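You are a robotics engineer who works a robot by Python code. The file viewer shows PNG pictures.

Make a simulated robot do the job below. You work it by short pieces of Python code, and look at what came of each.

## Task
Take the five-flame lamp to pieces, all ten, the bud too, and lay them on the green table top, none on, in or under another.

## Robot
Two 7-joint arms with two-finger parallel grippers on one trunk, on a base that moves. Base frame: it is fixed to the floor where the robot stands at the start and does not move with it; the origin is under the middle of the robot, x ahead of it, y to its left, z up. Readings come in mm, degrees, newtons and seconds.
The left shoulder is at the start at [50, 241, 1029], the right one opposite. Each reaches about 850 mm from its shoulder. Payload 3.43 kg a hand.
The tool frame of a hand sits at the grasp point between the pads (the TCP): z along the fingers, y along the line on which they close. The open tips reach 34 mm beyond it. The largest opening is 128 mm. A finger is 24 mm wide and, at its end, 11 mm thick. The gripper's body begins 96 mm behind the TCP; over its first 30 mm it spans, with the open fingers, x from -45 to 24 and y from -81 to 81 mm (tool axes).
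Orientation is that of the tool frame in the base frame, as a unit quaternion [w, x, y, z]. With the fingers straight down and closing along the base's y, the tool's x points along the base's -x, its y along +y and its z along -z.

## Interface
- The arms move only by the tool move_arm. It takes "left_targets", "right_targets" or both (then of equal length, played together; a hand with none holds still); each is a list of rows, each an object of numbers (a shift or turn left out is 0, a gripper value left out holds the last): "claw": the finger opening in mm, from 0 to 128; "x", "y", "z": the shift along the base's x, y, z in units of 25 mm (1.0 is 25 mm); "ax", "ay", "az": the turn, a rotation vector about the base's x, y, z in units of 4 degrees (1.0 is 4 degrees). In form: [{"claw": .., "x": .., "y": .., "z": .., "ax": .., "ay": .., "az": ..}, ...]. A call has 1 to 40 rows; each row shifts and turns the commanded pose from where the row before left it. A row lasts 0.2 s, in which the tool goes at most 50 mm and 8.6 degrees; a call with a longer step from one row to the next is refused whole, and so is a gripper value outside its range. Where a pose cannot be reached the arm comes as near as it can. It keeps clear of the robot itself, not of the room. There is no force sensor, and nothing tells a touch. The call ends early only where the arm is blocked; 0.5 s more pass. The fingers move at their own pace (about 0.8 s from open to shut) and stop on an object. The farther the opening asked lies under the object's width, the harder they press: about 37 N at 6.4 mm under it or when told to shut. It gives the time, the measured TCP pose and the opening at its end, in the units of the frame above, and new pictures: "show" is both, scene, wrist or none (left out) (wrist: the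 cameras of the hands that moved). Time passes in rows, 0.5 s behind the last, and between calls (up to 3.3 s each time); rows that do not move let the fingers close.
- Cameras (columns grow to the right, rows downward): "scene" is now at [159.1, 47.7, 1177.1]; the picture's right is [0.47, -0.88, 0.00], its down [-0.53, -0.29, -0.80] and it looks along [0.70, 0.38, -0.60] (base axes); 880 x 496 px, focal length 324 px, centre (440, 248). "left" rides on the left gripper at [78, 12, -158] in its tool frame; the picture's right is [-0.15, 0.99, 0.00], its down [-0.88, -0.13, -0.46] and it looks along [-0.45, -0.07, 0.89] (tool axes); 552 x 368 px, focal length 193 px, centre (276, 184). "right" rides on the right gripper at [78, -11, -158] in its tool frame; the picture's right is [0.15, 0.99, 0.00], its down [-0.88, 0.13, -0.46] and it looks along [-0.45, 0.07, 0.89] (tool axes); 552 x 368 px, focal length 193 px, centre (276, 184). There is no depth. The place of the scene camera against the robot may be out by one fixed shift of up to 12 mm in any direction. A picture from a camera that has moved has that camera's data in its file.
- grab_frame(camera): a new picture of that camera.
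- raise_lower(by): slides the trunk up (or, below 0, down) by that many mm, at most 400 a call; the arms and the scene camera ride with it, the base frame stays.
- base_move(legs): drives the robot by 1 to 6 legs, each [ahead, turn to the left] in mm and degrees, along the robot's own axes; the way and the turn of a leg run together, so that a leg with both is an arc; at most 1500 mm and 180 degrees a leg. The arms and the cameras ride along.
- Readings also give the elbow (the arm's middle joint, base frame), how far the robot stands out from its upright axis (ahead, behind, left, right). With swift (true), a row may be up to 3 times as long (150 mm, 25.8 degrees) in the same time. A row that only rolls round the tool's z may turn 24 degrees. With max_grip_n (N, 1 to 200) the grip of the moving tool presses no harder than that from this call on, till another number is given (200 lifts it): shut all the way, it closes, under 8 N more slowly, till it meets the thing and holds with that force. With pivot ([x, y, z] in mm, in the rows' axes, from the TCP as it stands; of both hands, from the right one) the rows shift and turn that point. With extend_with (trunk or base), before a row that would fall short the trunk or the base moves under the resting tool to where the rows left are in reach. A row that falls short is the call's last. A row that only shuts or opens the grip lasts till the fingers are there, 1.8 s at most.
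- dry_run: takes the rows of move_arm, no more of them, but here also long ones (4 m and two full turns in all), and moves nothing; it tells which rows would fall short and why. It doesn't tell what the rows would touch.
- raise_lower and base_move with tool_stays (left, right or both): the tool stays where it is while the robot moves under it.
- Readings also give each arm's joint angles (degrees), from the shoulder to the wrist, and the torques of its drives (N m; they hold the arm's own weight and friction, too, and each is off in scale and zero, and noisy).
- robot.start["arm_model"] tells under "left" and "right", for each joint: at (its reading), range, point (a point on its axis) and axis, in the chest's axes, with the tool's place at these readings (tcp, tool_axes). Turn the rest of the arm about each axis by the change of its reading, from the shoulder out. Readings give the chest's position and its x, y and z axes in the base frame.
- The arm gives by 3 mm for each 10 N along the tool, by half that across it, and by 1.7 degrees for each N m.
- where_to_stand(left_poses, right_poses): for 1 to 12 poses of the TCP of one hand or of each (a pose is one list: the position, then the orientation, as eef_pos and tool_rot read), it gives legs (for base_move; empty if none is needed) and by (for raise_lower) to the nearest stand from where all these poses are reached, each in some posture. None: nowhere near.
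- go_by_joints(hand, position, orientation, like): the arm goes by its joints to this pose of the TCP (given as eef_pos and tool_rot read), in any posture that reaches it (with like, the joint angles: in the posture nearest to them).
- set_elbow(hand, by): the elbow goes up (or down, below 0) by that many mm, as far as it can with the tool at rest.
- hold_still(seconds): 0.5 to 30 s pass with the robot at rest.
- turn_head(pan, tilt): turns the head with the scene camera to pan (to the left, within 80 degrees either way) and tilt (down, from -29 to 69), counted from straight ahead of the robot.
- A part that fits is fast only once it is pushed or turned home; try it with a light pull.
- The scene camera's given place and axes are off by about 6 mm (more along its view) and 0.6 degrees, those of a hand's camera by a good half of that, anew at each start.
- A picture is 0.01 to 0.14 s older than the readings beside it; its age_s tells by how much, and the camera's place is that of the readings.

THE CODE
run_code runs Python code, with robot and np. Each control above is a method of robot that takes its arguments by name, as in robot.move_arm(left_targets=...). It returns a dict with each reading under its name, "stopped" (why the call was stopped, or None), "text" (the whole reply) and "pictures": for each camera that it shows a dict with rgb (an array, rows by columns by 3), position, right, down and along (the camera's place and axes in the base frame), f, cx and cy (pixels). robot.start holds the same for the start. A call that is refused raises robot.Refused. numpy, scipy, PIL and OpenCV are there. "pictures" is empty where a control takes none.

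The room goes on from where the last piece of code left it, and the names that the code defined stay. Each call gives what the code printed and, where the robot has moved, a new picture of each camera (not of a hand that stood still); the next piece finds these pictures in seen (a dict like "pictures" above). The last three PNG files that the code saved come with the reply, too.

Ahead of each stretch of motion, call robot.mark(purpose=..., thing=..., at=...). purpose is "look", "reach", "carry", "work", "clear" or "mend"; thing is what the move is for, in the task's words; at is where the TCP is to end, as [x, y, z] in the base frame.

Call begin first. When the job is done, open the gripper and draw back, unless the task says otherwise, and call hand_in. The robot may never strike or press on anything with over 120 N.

Request:
begin()

```text
The code runs in /workdir/runs/start0.
time: 0.0
left_eef_pos: [392.4, 343.5, 1155.9]
left_tool_rot: [0.0, -0.001, 1.0, 0.0]
left_grip_width: 127.9
left_joint angles: [-15.8, 141.0, 40.7, 74.7, 136.5, -112.3, 20.5]
left_joint torques: [8.38, 5.76, 3.96, -3.99, -0.05, 0.04, -0.03]
left_elbow: [130.3, 426.8, 1264.8]
right_eef_pos: [372.5, 4.7, 1151.4]
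right_tool_rot: [0.0, 0.0, 1.0, 0.001]
right_grip_width: 128.0
right_joint angles: [134.6, 3.8, -84.0, 63.0, -51.0, 115.2, -109.3]
right_joint torques: [11.92, 3.05, 3.37, -2.41, -0.05, 0.01, -0.01]
right_elbow: [267.8, -243.8, 1247.3]
trunk travel left (down, up): [-200.0, 201.0]
robot x, y, heading: [-1.4, 0.6, 0.0]
stands out: [437.0, 280.0, 498.0, 306.0]
chest position: [1.0, -0.6, 1028.9]
chest axes: [[1.0, 0.0, 0.0], [0.0, 1.0, 0.0], [0.0, 0.0, 1.0]]
head pan, tilt: [28.2, 37.2]
at 0 s; pictures: scene, right, left
```

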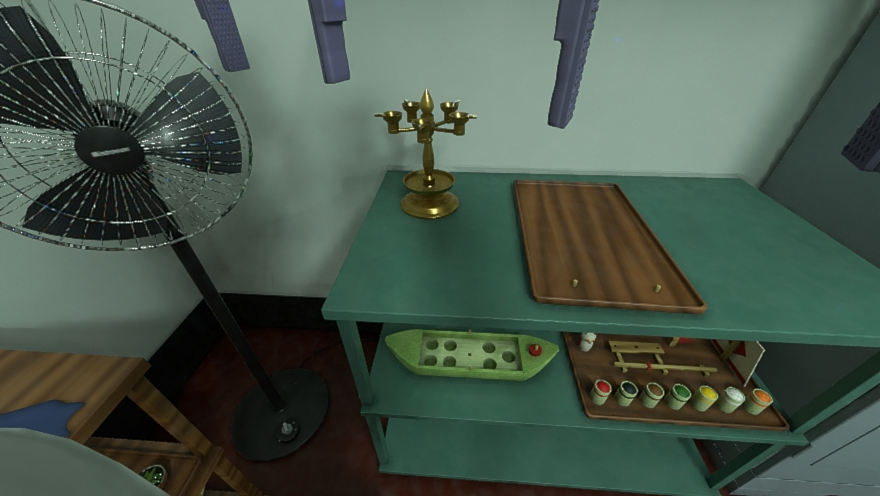

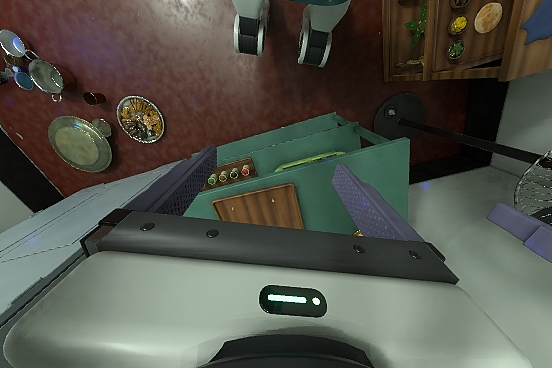

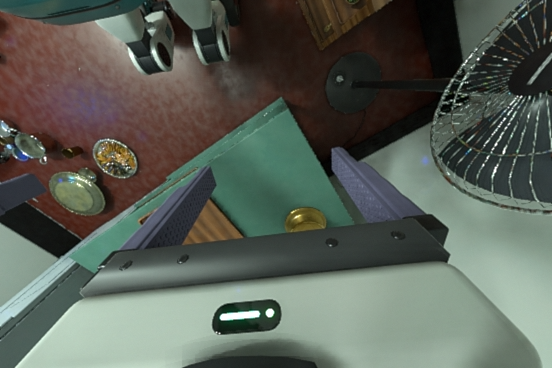

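```python
from PIL import Image
import cv2, json
print(robot.start.keys())
for k,v in robot.start.items():
    if k not in('pictures','text'): print(k, v)
P=robot.start['pictures']
for c,p in P.items():
    print(c,{k:(v if k!='rgb' else v.shape) for k,v in p.items()})
def crop(p,x0,y0,x1,y1,s,name):
    im=Image.fromarray(np.asarray(p['rgb']).astype(np.uint8)).crop((x0,y0,x1,y1)).resize(((x1-x0)*s,(y1-y0)*s),Image.LANCZOS)
    im.save(name)
crop(P['scene'],360,75,500,230,7,'a.png')
crop(P['scene'],300,70,880,350,2,'b.png')
print([m for m in dir(robot) if not m.startswith('_')])
```

```text
dict_keys(['stopped', 'text', 'time', 'left_eef_pos', 'left_tool_rot', 'left_grip_width', 'left_joint angles', 'left_joint torques', 'left_elbow', 'right_eef_pos', 'right_tool_rot', 'right_grip_width', 'right_joint angles', 'right_joint torques', 'right_elbow', 'trunk travel left (down, up)', 'robot x, y, heading', 'stands out', 'chest position', 'chest axes', 'head pan, tilt', 'pictures', 'arm_model'])
stopped None
time 0.0
left_eef_pos [392.4, 343.5, 1155.9]
left_tool_rot [0.0, -0.001, 1.0, 0.0]
left_grip_width 127.9
left_joint angles [-15.8, 141.0, 40.7, 74.7, 136.5, -112.3, 20.5]
left_joint torques [8.38, 5.76, 3.96, -3.99, -0.05, 0.04, -0.03]
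left_elbow [130.3, 426.8, 1264.8]
right_eef_pos [372.5, 4.7, 1151.4]
right_tool_rot [0.0, 0.0, 1.0, 0.001]
right_grip_width 128.0
right_joint angles [134.6, 3.8, -84.0, 63.0, -51.0, 115.2, -109.3]
right_joint torques [11.92, 3.05, 3.37, -2.41, -0.05, 0.01, -0.01]
right_elbow [267.8, -243.8, 1247.3]
trunk travel left (down, up) [-200.0, 201.0]
robot x, y, heading [-1.4, 0.6, 0.0]
stands out [437.0, 280.0, 498.0, 306.0]
chest position [1.0, -0.6, 1028.9]
chest axes [[1.0, 0.0, 0.0], [0.0, 1.0, 0.0], [0.0, 0.0, 1.0]]
head pan, tilt [28.2, 37.2]
arm_model {'left': {'at': [-15.76, 140.99, 40.73, 74.65, 136.51, -112.33, 20.47], 'range': [[-66.0, 170.0], [-23.0, 147.0], [-147.0, 147.0], [2.0, 144.0], [-164.0, 164.0], [-115.0, 115.0], [-172.0, 172.0]], 'point': [[50.0, 176.7, 0.0], [50.0, 241.1, 0.0], [69.6, 299.7, 69.5], [132.2, 426.2, 235.6], [215.0, 410.0, 285.6], [391.9, 344.3, 363.2], [391.9, 344.3, 308.2]], 'axis': [[0.0, -1.0, 0.0], [0.9624, 0.0, -0.2716], [-0.211, -0.6295, -0.7478], [0.4985, 0.5888, -0.6363], [-0.8667, 0.3223, -0.3807], [-0.3486, -0.9373, -0.0001], [-0.0008, 0.0002, 1.0]], 'slides': [False, False, False, False, False, False, False], 'tcp': [392.0, 344.2, 127.2], 'tool_axes': [[-1.0, -0.0013, -0.0008], [-0.0013, 1.0, -0.0002], [0.0008, -0.0002, -1.0]]}, 'right': {'at': [134.58, 3.79, -83.98, 62.96, -51.04, 115.16, -109.31], 'range': [[-66.0, 170.0], [-23.0, 147.0], [-147.0, 147.0], [2.0, 144.0], [-164.0, 164.0], [-115.0, 115.0], [-172.0, 172.0]], 'point': [[50.0, -176.8, 0.0], [50.0, -241.2, 0.0], [116.1, -247.3, 65.1], [269.8, -241.8, 219.5], [311.4, -170.0, 271.8], [372.5, 4.2, 358.7], [372.5, 4.2, 303.7]], 'axis': [[0.0, -1.0, 0.0], [0.7019, 0.0, -0.7123], [0.7107, -0.0661, 0.7004], [-0.703, -0.1047, 0.7035], [0.2992, 0.8538, 0.426], [-0.9437, 0.3307,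 0.0], [0.0003, 0.0009, -1.0]], 'slides': [False, False, False, False, False, False, False], 'tcp': [372.5, 4.4, 122.7], 'tool_axes': [[-1.0, 0.0001, -0.0003], [0.0001, 1.0, 0.0009], [0.0003, 0.0009, -1.0]]}}
scene {'position': array([ 159.1,   47.7, 1177.1]), 'right': array([ 0.4723, -0.8814,  0.    ]), 'down': array([-0.5331, -0.2857, -0.7964]), 'along': array([ 0.7019,  0.3762, -0.6048]), 'f': 324.0, 'cx': 440.0, 'cy': 248.0, 'age_s': 0.111, 'rgb': (496, 880, 3)}
right {'position': array([ 293.7,   -6. , 1309.2]), 'right': array([-1.462e-01,  9.892e-01,  5.000e-04]), 'down': array([0.881 , 0.13  , 0.4548]), 'along': array([ 0.4499,  0.067 , -0.8905]), 'f': 192.7, 'cx': 276.0, 'cy': 184.0, 'age_s': 0.124, 'rgb': (368, 552, 3)}
left {'position': array([ 314.4,  354.5, 1314.3]), 'right': array([0.145 , 0.9894, 0.001 ]), 'down': array([ 0.8798, -0.1294,  0.4574]), 'along': array([ 0.4527, -0.0654, -0.8893]), 'f': 192.7, 'cx': 276.0, 'cy': 184.0, 'age_s': 0.107, 'rgb': (368, 552, 3)}
['Refused', 'start']
at 0 s; pictures: a.png, b.png
```

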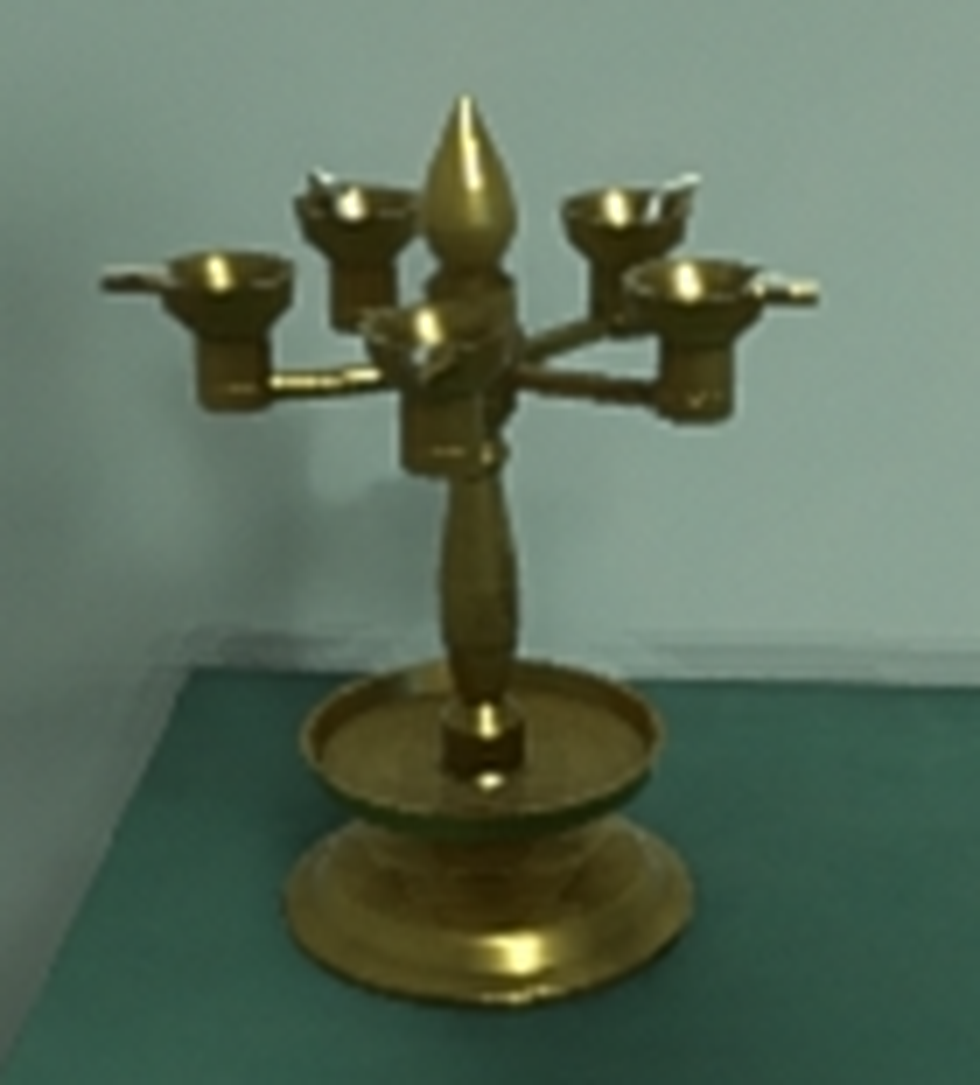

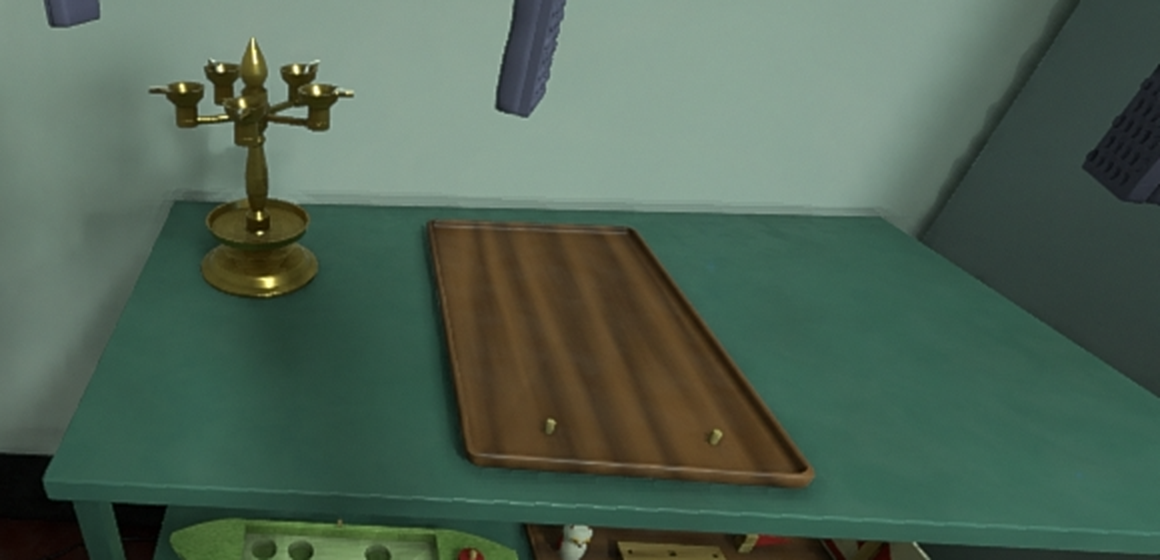

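```python
def ray(p,u,v):
    d=np.array(p['along'])+np.array(p['right'])*(u-p['cx'])/p['f']+np.array(p['down'])*(v-p['cy'])/p['f']
    return np.array(p['position'],float), d/np.linalg.norm(d)
def tri(*rs):
    A=np.zeros((3,3));b=np.zeros(3)
    for o,d in rs:
        M=np.eye(3)-np.outer(d,d);A+=M;b+=M@o
    X=np.linalg.solve(A,b)
    return X,[round(float(np.linalg.norm(np.cross(X-o,d))),1) for o,d in rs]
def onz(p,u,v,z):
    o,d=ray(p,u,v);return o+d*(z-o[2])/d[2]
def proj(p,X):
    X=np.asarray(X,float)-p['position'];z=X@p['along']
    return np.stack([p['cx']+p['f']*(X@p['right'])/z,p['cy']+p['f']*(X@p['down'])/z],-1)
np.set_printoptions(precision=1,suppress=True)
crop(P['left'],230,80,370,250,6,'a.png')
crop(P['right'],190,100,430,250,5,'b.png')
crop(P['scene'],300,270,400,350,8,'c.png')
```

```text
at 0 s; pictures: a.png, b.png, c.png
```

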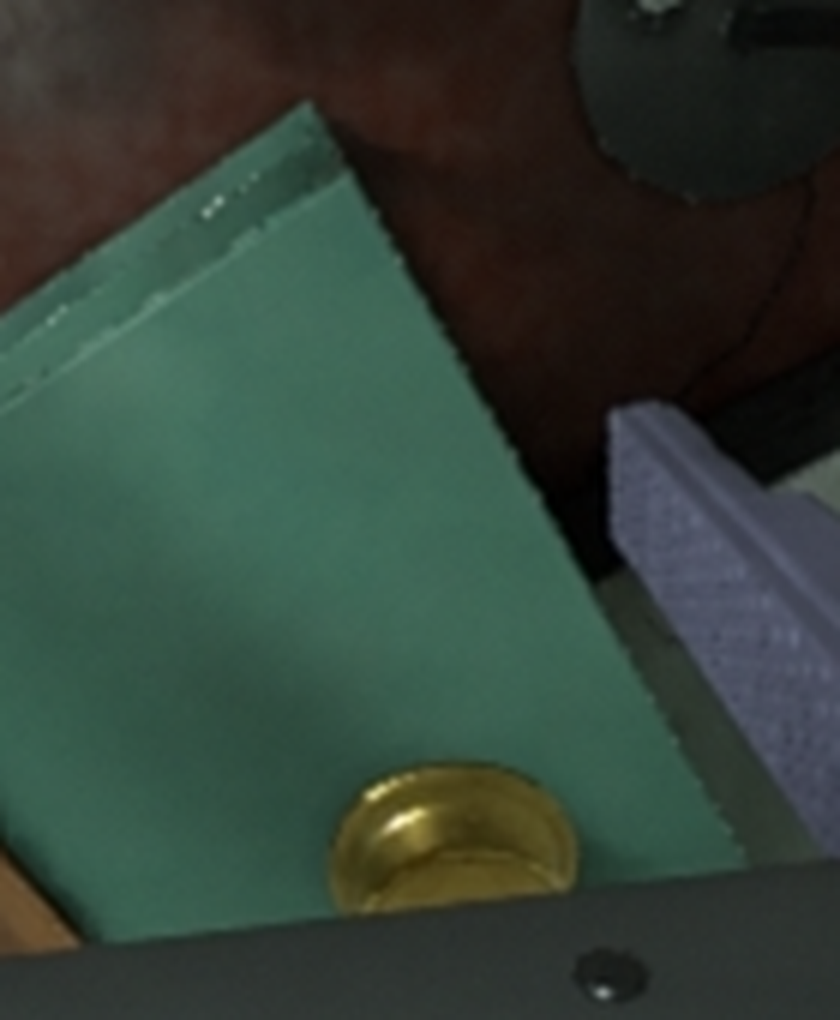

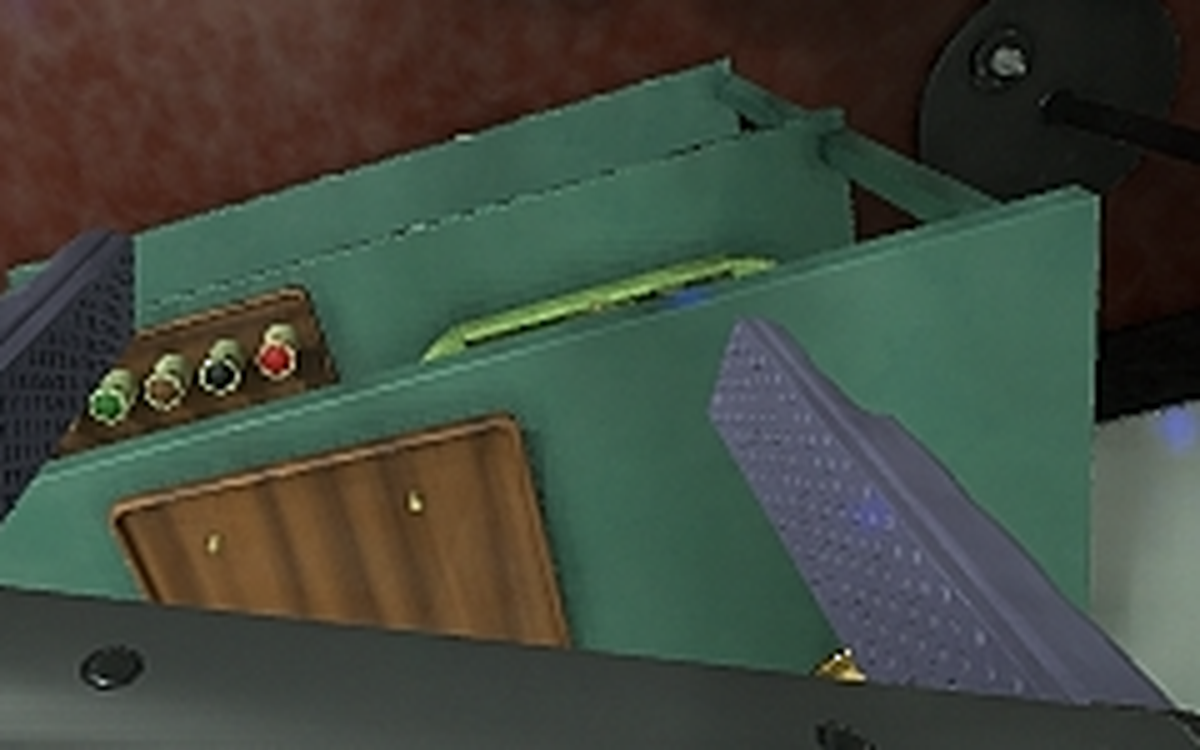

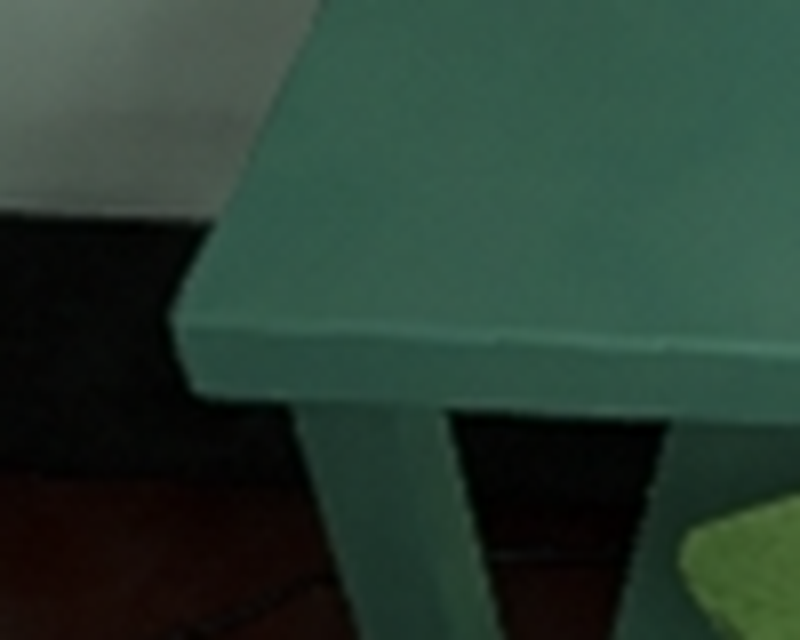

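```python
S,L,R=P['scene'],P['left'],P['right']
c=tri(ray(S,300+171/8,270+320/8),ray(L,230+353/6,80+175/6),ray(R,190+1098/5,100+198/5));print('corner',c)
print('peg1',tri(ray(S,575,283),ray(R,190+416/5,100+502/5)))
print('peg2',tri(ray(S,657.5,288.5),ray(R,190+213/5,100+545/5)))
print('foot',tri(ray(S,360+490/7,75+900/7),ray(L,230+455/6,80+860/6)))
zt=c[0][2]
for n,(u,v) in dict(FL=(321.4,310),BL=(387,170.5),BR=(740,178),edgeR=(880,268),frontR=(880,335),trayBL=(514,181),trayBR=(617,184),trayFR=(707,310),trayFL=(535,302),foot=(430,203.5),footL=(400.5,203.5),footR=(459,203.5),footF=(430,218.3)).items():
    print(n,onz(S,u,v,zt))
```

```text
corner (array([374. , 377.3, 787.3]), [4.3, 2.3, 4.9])
peg1 (array([601.5,  33.7, 812.9]), [2.6, 2.6])
peg2 (array([652.1, -85.9, 811.6]), [3.4, 3.4])
foot (array([748.4, 393.4, 790.4]), [2.8, 2.8])
FL [378.9 379.3 787.3]
BL [866.7 601.6 787.3]
BR [1289.  -292.9  787.3]
edgeR [ 940.1 -452.   787.3]
frontR [ 730.5 -379.6  787.3]
trayBL [973.9 254.9 787.3]
trayBR [1087.     5.1  787.3]
trayFR [ 668.3 -160.7  787.3]
trayFL [556.3  84.8 787.3]
foot [757.5 396.  787.3]
footL [723.6 459.1 787.3]
footR [790.7 333.9 787.3]
footF [698.7 362.6 787.3]
at 0 s; pictures: none, as the robot has not moved
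```

```python
def onaxis(p,u,v,xy):
    o,d=ray(p,u,v)
    t=((np.array(xy)-o[:2])@d[:2])/(d[:2]@d[:2])
    return o+t*d, t*(d@p['along'])
ax=(752,393)
def q(x,y): return 360+x/7,75+y/7
for n,(x,y) in dict(tip=(465,93),budwide=(470,215),budbot=(470,275),hubtop=(470,290),arms=(475,372),hubbot=(475,430),knop=(478,455),stemwide=(480,590),stembot=(483,700),collar_top=(483,715),collar_bot=(484,765),dishrim=(482,738),footc=(490,905)).items():
    X,dep=onaxis(S,*q(x,y),ax);print(n,X,'mm/px7',round(dep/324/7,3))
print('fan base',onz(S,281,412,10),onz(L,353,82,10),onz(R,400,115,10))
print('fan hub',tri(ray(S,110,152),ray(L,545,68)))
print('side table', onz(S,150,360,600),onz(R,383,80,0))
print('wheels',onz(R,250,55,0),onz(R,313,67,0),onz(L,153,72,0),onz(L,213,64,0))
```

```text
tip [ 751.   394.7 1044.2] mm/px7 0.276
budwide [ 751.3  394.2 1012.4] mm/px7 0.285
budbot [751.1 394.5 996.1] mm/px7 0.289
hubtop [751.1 394.6 991.9] mm/px7 0.29
arms [751.5 393.8 968.6] mm/px7 0.296
hubbot [751.3 394.1 951.5] mm/px7 0.301
knop [751.7 393.5 944. ] mm/px7 0.303
stemwide [751.6 393.8 901.4] mm/px7 0.314
stembot [751.6 393.6 864.4] mm/px7 0.324
collar_top [751.6 393.7 859.1] mm/px7 0.326
collar_bot [751.6 393.7 841.4] mm/px7 0.33
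dishrim [751.3 394.1 851. ] mm/px7 0.328
footc [752.1 392.9 788.7] mm/px7 0.344
fan base [391.  816.7  10. ] [366.2 814.   10. ] [343.5 804.6  10. ]
fan hub (array([351.1, 742.8, 989.1]), [1.9, 1.9])
side table [221.3 746.9 600. ] [170.6 623.6   0. ]
wheels [ 162.1 -174.2    0. ] [166.8 193.8   0. ] [ 142.5 -352.5    0. ] [154.8   9.5   0. ]
at 0 s; pictures: none, as the robot has not moved
```

```python
crop(R,200,0,400,100,5,'a.png')
crop(L,0,0,280,100,4,'b.png')
th=np.radians(24.7);U=np.array([np.cos(th),np.sin(th),0]);W=np.array([-np.sin(th),np.cos(th),0]);O=np.array([377,378,0.])
def tf(X): X=np.asarray(X)-O; return np.array([X@U,X@W,X[2]])
print('knee',tri(ray(R,313,66),ray(L,213,63)),tri(ray(R,250,54),ray(L,153,72)))
print('fan',tf([351,743,989]))
for uv in [(252,160),(240,190),(215,235),(160,248),(100,250),(180,45),(225,85)]:
    o,d=ray(S,*uv);print(uv,[tf(o+d*t) for t in (650,750,850)])
for uv in [(430,130),(440,175),(490,210),(540,212),(460,60),(520,10)]:
    o,d=ray(L,*uv);print(uv,[tf(o+d*t) for t in (300,400,500)])
```

```text
knee (array([205.6, 125.9, 439.9]), [0.6, 0.6]) (array([ 201. , -118.5,  435.1]), [1.6, 1.6])
fan [128.9 342.5 989. ]
(252, 160) [array([169.5, 139.9, 964.5]), array([247.3, 193.6, 931.8]), array([325. , 247.3, 899.1])]
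(240, 190) [array([137.2, 158. , 924.4]), array([210. , 214.4, 885.5]), array([282.8, 270.9, 846.6])]
(215, 235) [array([ 78.6, 187.5, 871.4]), array([142.3, 248.5, 824.4]), array([206.1, 309.5, 777.4])]
(160, 248) [array([ 29.1, 239. , 879.7]), array([ 85.3, 307.9, 833.9]), array([141.4, 376.9, 788.1])]
(100, 250) [array([ -9.8, 282.3, 903.7]), array([ 40.4, 357.9, 861.6]), array([ 90.5, 433.4, 819.6])]
(180, 45) [array([ 176.1,  188.4, 1128.9]), array([ 254.9,  249.5, 1121.5]), array([ 333.7,  310.6, 1114.1])]
(225, 85) [array([ 192.6,  155.3, 1075.1]), array([ 273.9,  211.3, 1059.4]), array([ 355.2,  267.3, 1043.8])]
(430, 130) [array([  73.1,  132.4, 1081.6]), array([ 119.7,  174.9, 1004. ]), array([166.4, 217.4, 926.4])]
(440, 175) [array([ 119. ,  116.1, 1106.6]), array([ 180.8,  153.2, 1037.3]), array([242.7, 190.3, 968.1])]
(490, 210) [array([ 151.2,  128.1, 1149.1]), array([ 223.9,  169.3, 1094. ]), array([ 296.5,  210.4, 1038.9])]
(540, 212) [array([ 151.7,  151. , 1169.5]), array([ 224.5,  199.7, 1121.3]), array([ 297.2,  248.4, 1073. ])]
(460, 60) [array([  16.9,  174.8, 1081.7]), array([  44.8,  231.4, 1004.1]), array([ 72.6, 288.1, 926.6])]
(520, 10) [array([  -1.6,  207.8, 1103.2]), array([  20.1,  275.4, 1032.8]), array([ 41.8, 343.1, 962.5])]
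at 0 s; pictures: a.png, b.png
```

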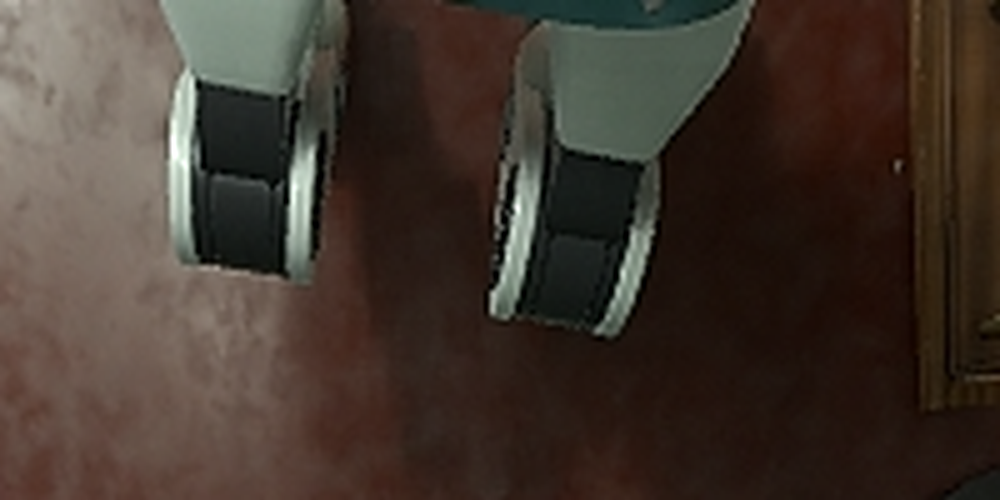

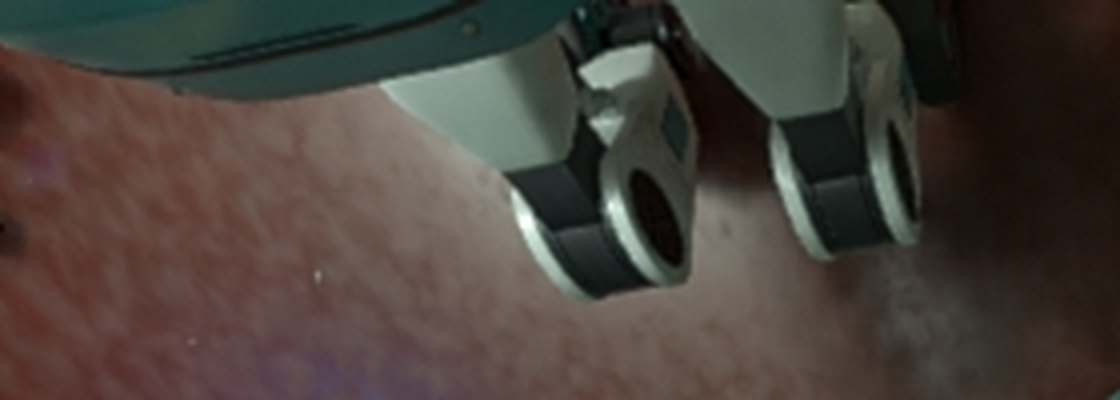

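```python
from scipy.spatial.transform import Rotation as Rot
from scipy.optimize import least_squares
AM=robot.start['arm_model']
def fk(hand,qd):
    m=AM[hand];Rm=np.eye(3);t=np.zeros(3);pts=[]
    for i in range(7):
        a=np.array(m['axis'][i],float);a/=np.linalg.norm(a);p=np.array(m['point'][i])
        pts.append(Rm@p+t)
        Ri=Rot.from_rotvec(a*np.radians(qd[i]-m['at'][i])).as_matrix()
        t=Rm@(p-Ri@p)+t;Rm=Rm@Ri
    return Rm@np.array(m['tcp'])+t, Rm@np.array(m['tool_axes']).T, pts
def ik(hand,pos,Rt,q0=None,wq=0.002):
    m=AM[hand];rg=np.array(m['range']);q0=np.array(m['at'] if q0 is None else q0,float)
    q0=np.clip(q0,rg[:,0]+1.01,rg[:,1]-1.01)
    def f(q):
        p,Rm,_=fk(hand,q)
        return np.r_[p-pos,Rot.from_matrix(Rm@Rt.T).as_rotvec()*300,wq*(q-q0)]
    s=least_squares(f,q0,bounds=(rg[:,0]+1,rg[:,1]-1))
    return s.x,np.linalg.norm(s.fun[:6]),fk(hand,s.x)[2][3]
RD=np.diag([-1.,1,-1])
def ori(yaw,tilt=0,roll=0):
    # fingers down, leaned so that they point ahead (along yaw) by tilt; roll about the tool z
    return Rot.from_euler('z',yaw,degrees=True).as_matrix()@Rot.from_euler('y',-tilt,degrees=True).as_matrix()@RD@Rot.from_euler('z',roll,degrees=True).as_matrix()
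print('shelf',tf(tri(ray(S,360,408),ray(R,190+845/5,100+118/5))[0]),tf(tri(ray(S,379,466),ray(R,190+728/5,100+62/5))[0]))
print('lamp',tf([752,393,790]))
for uv in [(514,181),(617,184),(707,310),(535,302),(740,178),(387,170.5)]: print(tf(onz(S,*uv,797)))
for (ru,rw,h) in [(-250,-240,1130),(-250,-240,1200),(-250,-300,1130),(-250,-300,1200)]:
    print('stand',ru,rw,h)
    for name,(u,w,z,yaw,tilt) in dict(bud=(347,-143,1020,-10,15),budv=(347,-143,1020,-10,0),far=(410,-143,1000,-10,20),near=(60,-60,830,0,20),near2=(60,-280,830,-20,20),dish=(200,-260,820,0,0),stem=(347,-143,900,0,45)).items():
        qq,e,el=ik('left',np.array([u-ru,w-rw,z-h]),ori(yaw,tilt))
        print(' ',name,qq,round(e,1),el)
```

```text
shelf [ -3.9 -20.3 485.8] [-19.8 -35.8 211.5]
lamp [ 347.  -143.1  790. ]
[ 470.3 -357.5  797. ]
[ 468.7 -624.8  797. ]
[  30.2 -601.1  797. ]
[  31. -338.  797.]
[ 526.2 -971.2  797. ]
[516.6  -6.7 797. ]
stand -250 -240 1130
  bud [-65.  146.   74.6  90.6  99.5 -71.2  44.9] 61.9 [294.9 398.6 108.4]
  budv [-65.  146.   74.3  85.3 109.8 -79.   38.6] 99.6 [294.9 398.6 108.3]
  far [-65.  146.   68.4  87.4  97.  -59.8  41.8] 85.2 [295.4 399.2 106.3]
  near [-65.  144.8  41.9 143.   56.  -61.1 114.5] 22.8 [292.9 408.8  96.9]
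  near2 [-65.  146.   57.4 141.1  66.  -49.3  92.5] 129.6 [296.  400.6 102.9]
  dish [-65.  146.   55.6 116.9  99.5 -49.1  74.8] 150.2 [296.  400.9 102.3]
  stem [-65.  146.   51.9 112.4  48.5 -49.7  97.9] 59.9 [296.1 401.5 101.2]
stand -250 -240 1200
  bud [-65.  146.   64.5  94.5  98.3 -60.4  47.3] 66.9 [295.7 399.6 105.1]
  budv [-65.  146.   64.9  89.  110.2 -68.9  38.9] 102.6 [295.7 399.6 105.2]
  far [-65.  146.   58.9  91.   95.8 -49.8  44.7] 94.8 [295.9 400.4 103.3]
  near [-65.  146.   25.7 143.   35.8 -51.  125.3] 32.6 [294.9 407.4  94.3]
  near2 [-65.  146.   46.  140.2  55.3 -41.3  95.8] 161.2 [296.1 402.6  99.5]
  dish [-65.  146.   47.2 118.4  94.8 -40.5  75.8] 180.2 [296.1 402.4  99.8]
  stem [-65.  146.   42.6 113.3  39.6 -42.2 106.6] 92.8 [296.  403.3  98.5]
stand -250 -300 1130
  bud [-65.  146.   73.1  84.3 101.2 -74.9  38.2] 26.9 [295.  398.7 107.9]
  budv [-65.  146.   72.6  79.2 110.1 -83.2  32.3] 68.0 [295.1 398.7 107.7]
  far [-65.  146.   66.5  81.2 100.  -62.4  34.8] 52.5 [295.6 399.4 105.8]
  near [-65.  121.4  39.5 143.   55.1 -61.8  91.5] 31.0 [212.7 499.2  58.9]
  near2 [-65.  146.   54.  142.6  62.4 -52.1  94.8] 84.5 [296.1 401.2 101.8]
  dish [-65.  146.   53.  114.7 100.  -51.2  71.7] 107.5 [296.1 401.3 101.5]
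  stem [-65.  146.   47.9 110.   46.9 -49.3  98.6] 19.7 [296.1 402.3 100. ]
stand -250 -300 1200
  bud [-65.  146.   62.1  88.7 101.1 -62.9  40.6] 31.5 [295.8 399.9 104.3]
  budv [-65.  146.   62.5  83.3 111.7 -72.2  32.6] 70.8 [295.8 399.9 104.4]
  far [-65.  146.   56.3  85.5  99.8 -51.1  37.7] 61.8 [296.  400.8 102.5]
  near [-65.  146.   15.1 142.8  23.2 -50.8 132.1] 0.8 [293.7 410.2  92.4]
  near2 [-65.  146.   41.4 141.   50.4 -42.8  98.5] 118.3 [295.9 403.6  98.2]
  dish [-65.  146.   44.  116.4  95.3 -41.3  72.7] 139.4 [296.  403.1  98.9]
  stem [-65.  146.   37.9 111.   36.3 -40.9 109.1] 55.9 [295.8 404.4  97.2]
at 0 s; pictures: none, as the robot has not moved
```

```python
rng=np.random.default_rng(0)
def margin(hand,q):
    rg=np.array(AM[hand]['range']);return np.min(np.minimum(q-rg[:,0],rg[:,1]-q))
def iks(hand,pos,Rt,n=14):
    rg=np.array(AM[hand]['range']);out=[]
    for i in range(n):
        q0=rg[:,0]+(rg[:,1]-rg[:,0])*rng.uniform(.15,.85,7)
        qq,e,el=ik(hand,pos,Rt,q0,0.01)
        if e<2: out.append((margin(hand,qq),qq,el))
    out.sort(key=lambda x:-x[0]);return out
ru,rw,h=-250,-260,1150
for hand in('left','right'):
  for name,(u,w,z,yaw,tilt) in dict(bud=(347,-143,1020,-10 if hand=='left' else 30,15 if hand=='left' else 30),near=(80,-100,830,0,20),dish=(200,-260,820,0,0)).items():
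    print(hand,name)
    for m,qq,el in iks(hand,np.array([u-ru,w-rw,z-h]),ori(yaw,tilt))[:5]: print('   ',round(m),qq,el)
```

```text
left bud
    33 [ 105.8   23.5  -97.3   74.7  -85.6   81.6 -139. ] [331.8 346.7  77.3]
    33 [ 108.5   23.1 -101.7   74.7  -82.3   79.1 -139.3] [329.  344.8  89.1]
    31 [ 117.2   20.3 -116.4   74.6  109.6  -70.6   38.6] [318.3 332.  127.6]
    23 [  95.1   23.3  -79.7   74.6  -98.7   91.8 -139.4] [341.2 345.5  29.3]
    1 [  73.5   11.1  -40.2   74.7   46.3 -114.    29.6] [348.4 288.3 -72.5]
left near
    2 [  63.4   48.7  -89.6  142.  -136.3   92.6  -87.9] [246.4 460.8 -98.4]
    2 [  28.4   40.3  -54.3  142.    31.4 -109.1   70.6] [ 177.7  429.1 -211.8]
    2 [ 102.4   38.4 -129.   142.    49.8  -70.1  113.2] [299.6 421.4  41.8]
    1 [  18.8   33.7  -44.6  142.    24.6 -114.    60.8] [ 149.2  401.5 -246.9]
    1 [  -9.3  -17.5  -15.3  142.   -24.7 -114.    -5.1] [  21.2  143.  -293.4]
left dish
    31 [  92.8    8.4 -111.    85.1  -85.2   69.8 -104.7] [359.4 268.1   8. ]
    31 [ 79.   11.3 -92.9  85.2  79.6 -84.2  74.6] [352.1 282.3 -59.9]
    24 [ 71.7  11.1 -83.4  85.2  71.8 -91.3  72.8] [343.2 281.1 -94.6]
    17 [ 64.4   9.6 -73.8  85.2  63.6 -98.3  69.9] [ 330.9  273.9 -128.7]
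    1 [  47.1    0.4  -50.1   85.1   38.2 -114.    56.8] [ 286.   227.9 -201.7]
right bud
    20 [ 98.9  -2.6 -89.   62.9  79.5 -70.4  38.4] [ 355. -207.   48.]
    20 [101.7  -2.7 -93.6  62.9  84.  -67.6  38.8] [ 352.6 -206.7   61.3]
    20 [102.1  -2.7 -94.2  62.9  84.6 -67.2  38.9] [ 352.2 -206.5   63.1]
    19 [ 110.3   -4.3 -107.7   62.9  -81.4   58.6 -141.4] [ 340.7 -198.8  101. ]
    18 [ 87.4  -4.7 -70.1  62.9  61.1 -81.8  34.2] [ 357.3 -196.7   -7.3]
right near
    2 [  90.4  -20.8 -108.1   90.3   71.3  -79.8  115.7] [ 333.  -113.3   -4.4]
    1 [  40.5  -19.8  -74.1   90.3   15.9 -114.    81.2] [ 239.4 -117.8 -213.1]
    1 [  40.5  -19.8  -74.1   90.3   15.9 -114.    81.2] [ 239.4 -117.8 -213.1]
    1 [  40.5  -19.8  -74.1   90.3   15.9 -114.    81.2] [ 239.4 -117.9 -213.1]
    1 [  40.5  -19.8  -74.1   90.3   15.9 -114.    81.2] [ 239.4 -117.8 -213.1]
right dish
    34 [ 82.6  11.  -97.5  85.1  83.4 -80.5  75.1] [ 355.2 -280.8  -42.5]
    33 [  87.3   10.1 -103.7   85.1  -91.5   75.6 -104.5] [ 358.1 -276.3  -19.1]
    29 [  97.9    6.1 -117.9   85.1  -78.8   64.1 -105.5] [ 358.4 -256.5   33.5]
    15 [ 108.2   -1.1 -132.4   85.1  -62.3   51.9 -110.6] [ 348.4 -220.3   83.7]
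    1 [  47.1    0.4  -50.1   85.1   38.2 -114.    56.7] [ 285.8 -227.8 -201.7]
at 0 s; pictures: none, as the robot has not moved
```

```python
def loc(u,w,z,ru,rw,phi,h):
    c,s=np.cos(np.radians(phi)),np.sin(np.radians(phi));du,dw=u-ru,w-rw
    return np.array([c*du+s*dw,-s*du+c*dw,z-h])
st=(-310,-240,30,1180)
q0=np.array([100,5,-100,65,-85,80,-120.])
for name,(u,w,z,tilt) in dict(bud=(347,-143,1020,0),budup=(347,-143,1100,0),far=(410,-110,1010,15),near=(70,-60,830,0),near2=(70,-290,830,0),dish=(200,-260,820,0),crown=(190,-90,830,0),side=(420,-280,830,0),rz=(120,-720,830,0)).items():
    for yaw in (-90,-45,0,45,90):
        Rt=ori(0,tilt)@Rot.from_euler('z',-yaw,degrees=True).as_matrix()
        qq,e,el=ik('right',loc(u,w,z,*st),Rt,q0+np.array([0,0,0,0,0,0,0]),0.02)
        print(name,yaw,qq,round(e,1),el)
```

```text
bud -90 [ 102.7   23.7 -102.7   48.6  -76.4   92.2  -66.2] 0.0 [ 335.5 -347.9   60. ]
bud -45 [ 101.8   23.8 -100.5   48.5  -78.2   93.  -111. ] 0.0 [ 336.  -348.5   56.2]
bud 0 [ 101.2   23.9  -98.8   48.5  -79.6   93.6 -155.9] 0.0 [ 336.4 -348.9   53.4]
bud 45 [  99.8   34.1  -93.4   78.5  -90.    90.9 -171. ] 85.7 [ 314.3 -398.3   44.3]
bud 90 [ 130.1   24.5 -146.   110.2 -100.9   43.4 -171. ] 204.2 [ 280.2 -359.4  171.9]
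budup -90 [ 108.8   19.2 -100.4   38.9  -75.7  101.2  -70.5] 0.0 [ 334.5 -324.4   92.8]
budup -45 [ 108.1   19.3  -98.5   38.9  -77.4  101.8 -115.3] 0.0 [ 335.2 -324.7   90.3]
budup 0 [ 107.6   19.3  -96.9   38.9  -78.7  102.3 -160.2] 0.0 [ 335.8 -324.9   88.3]
budup 45 [ 102.    32.7  -82.8   75.7  -90.   102.2 -171. ] 94.3 [ 315.1 -392.    58.8]
budup 90 [ 139.2   24.1 -146.   112.9  -95.8   44.6 -171. ] 230.7 [ 250.5 -357.5  206.8]
far -90 [  99.9   21.9 -101.3   44.1  -83.8   77.4  -68. ] 0.0 [ 341.2 -338.8   46.7]
far -45 [  99.5   22.  -100.3   44.1  -84.6   77.8 -113. ] 0.0 [ 341.3 -339.    45.3]
far 0 [  99.3   22.   -99.6   44.1  -85.2   78.  -158. ] 0.0 [ 341.5 -339.1   44.2]
far 45 [ 109.5   30.  -116.7   75.4  -90.    64.5 -171. ] 79.3 [ 314.6 -380.6   84. ]
far 90 [ 123.2   24.6 -146.    97.7 -113.6   37.3 -171. ] 165.8 [ 298.9 -359.9  143.1]
near -90 [  86.3   17.  -106.3   95.9  -95.5   73.1   -9.7] 0.0 [ 351.1 -313.2  -25. ]
near -45 [  87.8   16.5 -108.1   95.9  -94.2   71.6  -54.6] 0.0 [ 352.1 -311.1  -17.9]
near 0 [  88.7   16.2 -109.3   95.9  -93.4   70.6  -99.5] 0.0 [ 352.7 -309.6  -13.4]
near 45 [  89.4   16.  -110.    95.9  -92.8   70.  -144.5] 0.0 [ 353.1 -308.5  -10.3]
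near 90 [ 106.8    6.1 -131.6  105.7  -90.    48.2 -171. ] 44.3 [ 350.4 -259.2   76.8]
near2 -90 [  82.    62.  -107.9  133.3 -110.4   74.8  -15.3] 0.0 [ 210.  -505.9  -28.7]
near2 -45 [  86.    61.3 -112.4  133.3 -109.8   72.9  -59.6] 0.0 [ 214.2 -504.2  -19.1]
near2 0 [  90.2   60.3 -117.1  133.3 -109.1   70.7 -103.8] 0.0 [ 219.  -501.7   -8.5]
near2 45 [  94.8   59.  -122.3  133.3 -108.4   68.1 -147.8] 0.0 [ 224.5 -498.2    3.8]
near2 90 [ 112.5   41.  -146.   136.9 -113.6   52.8 -171. ] 30.3 [ 279.4 -436.1   76.8]
dish -90 [  88.1   54.2 -110.6  105.2  -97.3   68.9  -37.5] 0.0 [ 246.1 -481.7  -13.7]
dish -45 [  89.6   53.9 -112.7  105.2  -96.6   67.9  -82.4] 0.0 [ 247.7 -480.6   -9.1]
dish 0 [  90.9   53.5 -114.4  105.2  -96.    67.  -127.3] 0.0 [ 249.2 -479.5   -5. ]
dish 45 [ 102.5   48.9 -130.3  105.5  -90.2   58.2 -171. ] 1.8 [ 263.2 -464.6   33.9]
dish 90 [ 109.3   36.4 -146.   120.9 -116.3   48.7 -171. ] 92.7 [ 297.2 -416.3   68.9]
crown -90 [  88.6   23.8 -109.1   81.8  -88.4   70.3  -32.1] 0.0 [ 341.  -349.1  -13.6]
crown -45 [  88.3   23.9 -108.7   81.8  -88.7   70.6  -77.1] 0.0 [ 340.7 -349.5  -14.9]
crown 0 [  88.1   24.  -108.4   81.8  -89.    70.8 -122.1] 0.0 [ 340.6 -349.8  -15.8]
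crown 45 [  88.    24.  -108.1   81.8  -89.1   71.  -167.1] 0.0 [ 340.5 -349.9  -16.5]
crown 90 [ 112.2   10.1 -146.   104.8  -96.9   35.4 -171. ] 90.6 [ 340.6 -284.7  100.7]
side -90 [  82.2   31.8 -102.5   34.   -79.8   75.3  -88.4] 0.0 [ 320.6 -388.   -41.3]
side -45 [  81.9   31.9 -101.3   33.9  -80.8   75.6 -133.4] 0.0 [ 320.4 -388.1  -42.5]
side 0 [  79.8   36.6  -93.6   44.1  -90.    76.3 -171. ] 13.7 [ 306.6 -409.7  -47.5]
side 45 [ 105.9   38.3 -143.9   83.1  -90.    44.9 -171. ] 117.6 [ 295.5 -424.    53. ]
side 90 [ 100.3   41.9 -146.    94.1 -133.5   34.5 -171. ] 198.3 [ 287.4 -439.9   26.2]
rz -90 [  81.7  124.4 -108.5  102.2  -90.7   64.2 -112.8] 0.0 [-108.8 -507.7   16.8]
rz -45 [  81.5  124.4 -108.5  102.2  -90.6   64.1 -157.8] 0.0 [-108.6 -507.8   17.2]
rz 0 [  -5.2  124.3  -73.   115.2  -90.     9.1 -171. ] 56.6 [  70.2 -508.1  157.6]
rz 45 [ -25.   127.8  -67.2  102.3 -163.   -22.6 -137. ] 0.0 [ 131.  -497.5  155.7]
rz 90 [  38.7   72.2 -146.     3.  -163.   -91.6 -169.6] 155.5 [ 103.  -532.9  -92.8]
at 0 s; pictures: none, as the robot has not moved
```

```python
robot.mark(purpose="reach",thing="five-flame lamp",at=[407,337,1151])
r=robot.base_move(legs=[[200,17.2],[0,37.5]])
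print(r['text'])
r=robot.turn_head(pan=-25,tilt=33)
print(r['text'])
S1=r['pictures']['scene']
print(proj(S1,[[752,393,790],[752,393,1044]]))
u,v=proj(S1,[752,393,915]).astype(int)
crop(S1,u-80,v-90,u+80,v+90,6,'a.png')
```

```text
time: 3.5
left_eef_pos: [143.1, 549.0, 1157.1]
left_tool_rot: [0.001, -0.461, 0.888, 0.0]
left_grip_width: 127.9
left_joint angles: [-15.9, 141.0, 40.7, 74.6, 136.5, -112.3, 20.5]
left_joint torques: [8.22, 6.3, 4.0, -4.13, -0.02, -0.04, -0.03]
left_elbow: [-74.1, 383.9, 1267.3]
right_eef_pos: [408.9, 336.8, 1151.9]
right_tool_rot: [0.0, -0.46, 0.888, 0.0]
right_grip_width: 128.0
right_joint angles: [134.6, 3.7, -84.0, 62.9, -51.1, 115.2, -109.4]
right_joint torques: [11.49, 3.62, 3.36, -2.52, -0.07, 0.04, -0.04]
right_elbow: [548.9, 112.1, 1246.2]
trunk travel left (down, up): [-200.0, 201.0]
robot x, y, heading: [194.9, 26.2, 54.5]
stands out: [438.0, 280.0, 498.0, 306.0]
chest position: [196.8, 30.4, 1028.4]
chest axes: [[0.5783, 0.8158, -0.0001], [-0.8158, 0.5783, 0.0001], [0.0001, 0.0, 1.0]]
head pan, tilt: [28.2, 37.2]
time: 5.1
left_eef_pos: [142.7, 548.9, 1157.0]
left_tool_rot: [0.0, -0.461, 0.888, 0.0]
left_grip_width: 127.9
left_joint angles: [-15.8, 141.0, 40.7, 74.6, 136.5, -112.3, 20.5]
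left_joint torques: [8.5, 5.57, 4.09, -3.94, -0.02, -0.01, -0.03]
left_elbow: [-74.1, 383.9, 1267.3]
right_eef_pos: [408.6, 336.9, 1151.9]
right_tool_rot: [0.0, -0.46, 0.888, 0.0]
right_grip_width: 128.0
right_joint angles: [134.6, 3.7, -84.0, 62.9, -51.1, 115.2, -109.4]
right_joint torques: [12.18, 2.85, 3.53, -3.15, -0.07, 0.0, 0.03]
right_elbow: [548.9, 112.1, 1246.2]
trunk travel left (down, up): [-200.0, 201.0]
robot x, y, heading: [194.9, 26.2, 54.5]
stands out: [438.0, 280.0, 498.0, 306.0]
chest position: [196.7, 30.4, 1028.4]
chest axes: [[0.5779, 0.8161, 0.0], [-0.8161, 0.5779, 0.0], [0.0, 0.0, 1.0]]
head pan, tilt: [-25.1, 33.0]
[[434.  279.8]
 [432.4 148.3]]
at 5 s; pictures: scene, right, left, a.png
```

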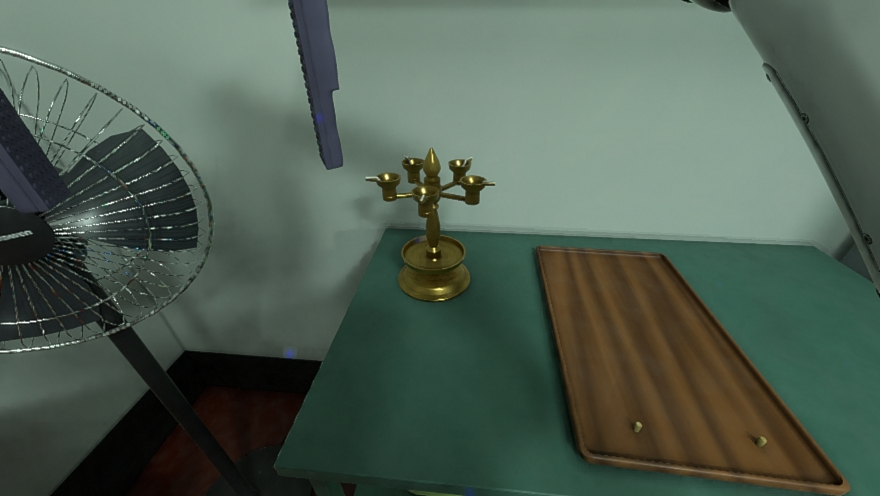

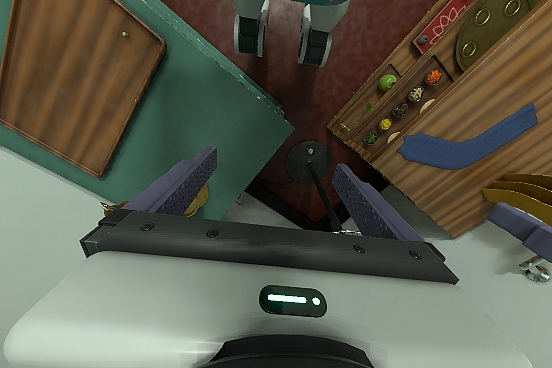

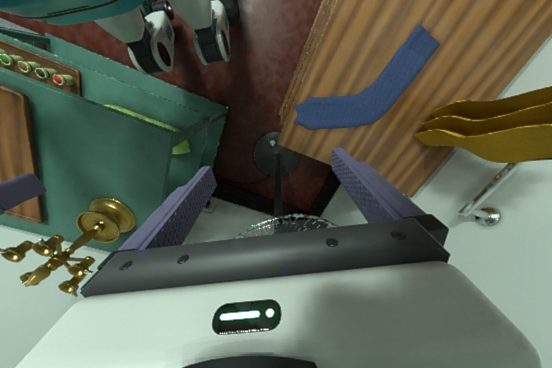

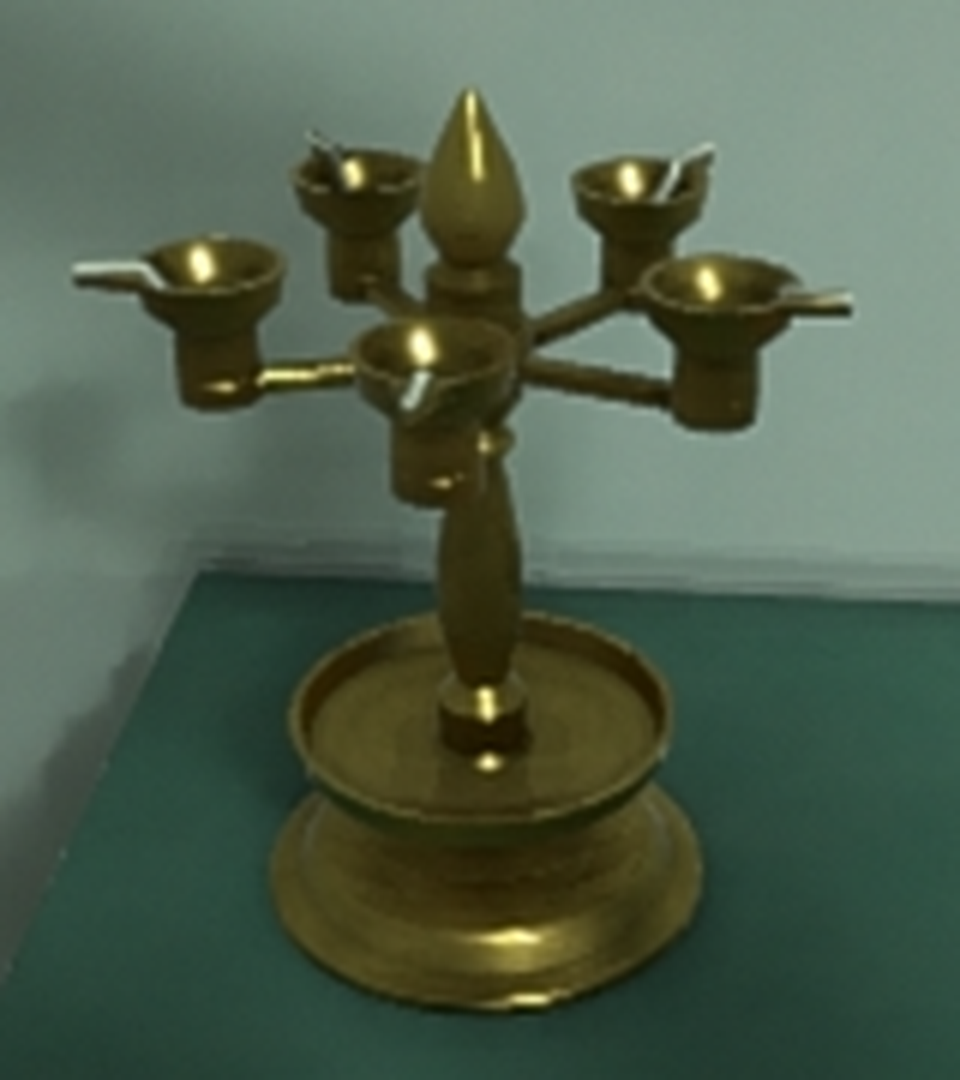

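```python
def avg(cam,n=5):
    ps=[robot.grab_frame(camera=cam)['pictures'][cam] for i in range(n)]
    p=dict(ps[0]);p['rgb']=np.mean([np.asarray(x['rgb'],float) for x in ps],0);return p
def crop(p,x0,y0,x1,y1,s,name,g=1.0,pts=None):
    a=255*(np.asarray(p['rgb'],float)/255)**g
    im=Image.fromarray(np.clip(a,0,255).astype(np.uint8)).crop((x0,y0,x1,y1)).resize(((x1-x0)*s,(y1-y0)*s),Image.BICUBIC)
    if pts is not None:
        a=np.array(im)
        for u,v in np.reshape(pts,(-1,2)): cv2.circle(a,(int((u-x0)*s),int((v-y0)*s)),1,(255,0,0),-1)
        im=Image.fromarray(a)
    im.save(name)
S1=avg('scene');L1=avg('left');R1=avg('right')
crop(S1,355,135,505,235,8,'a.png',0.65)
crop(L1,0,185,150,305,8,'b.png',0.7)
crop(S1,385,205,485,310,9,'c.png',0.65)
```

```text
at 5 s; pictures: a.png, b.png, c.png
```

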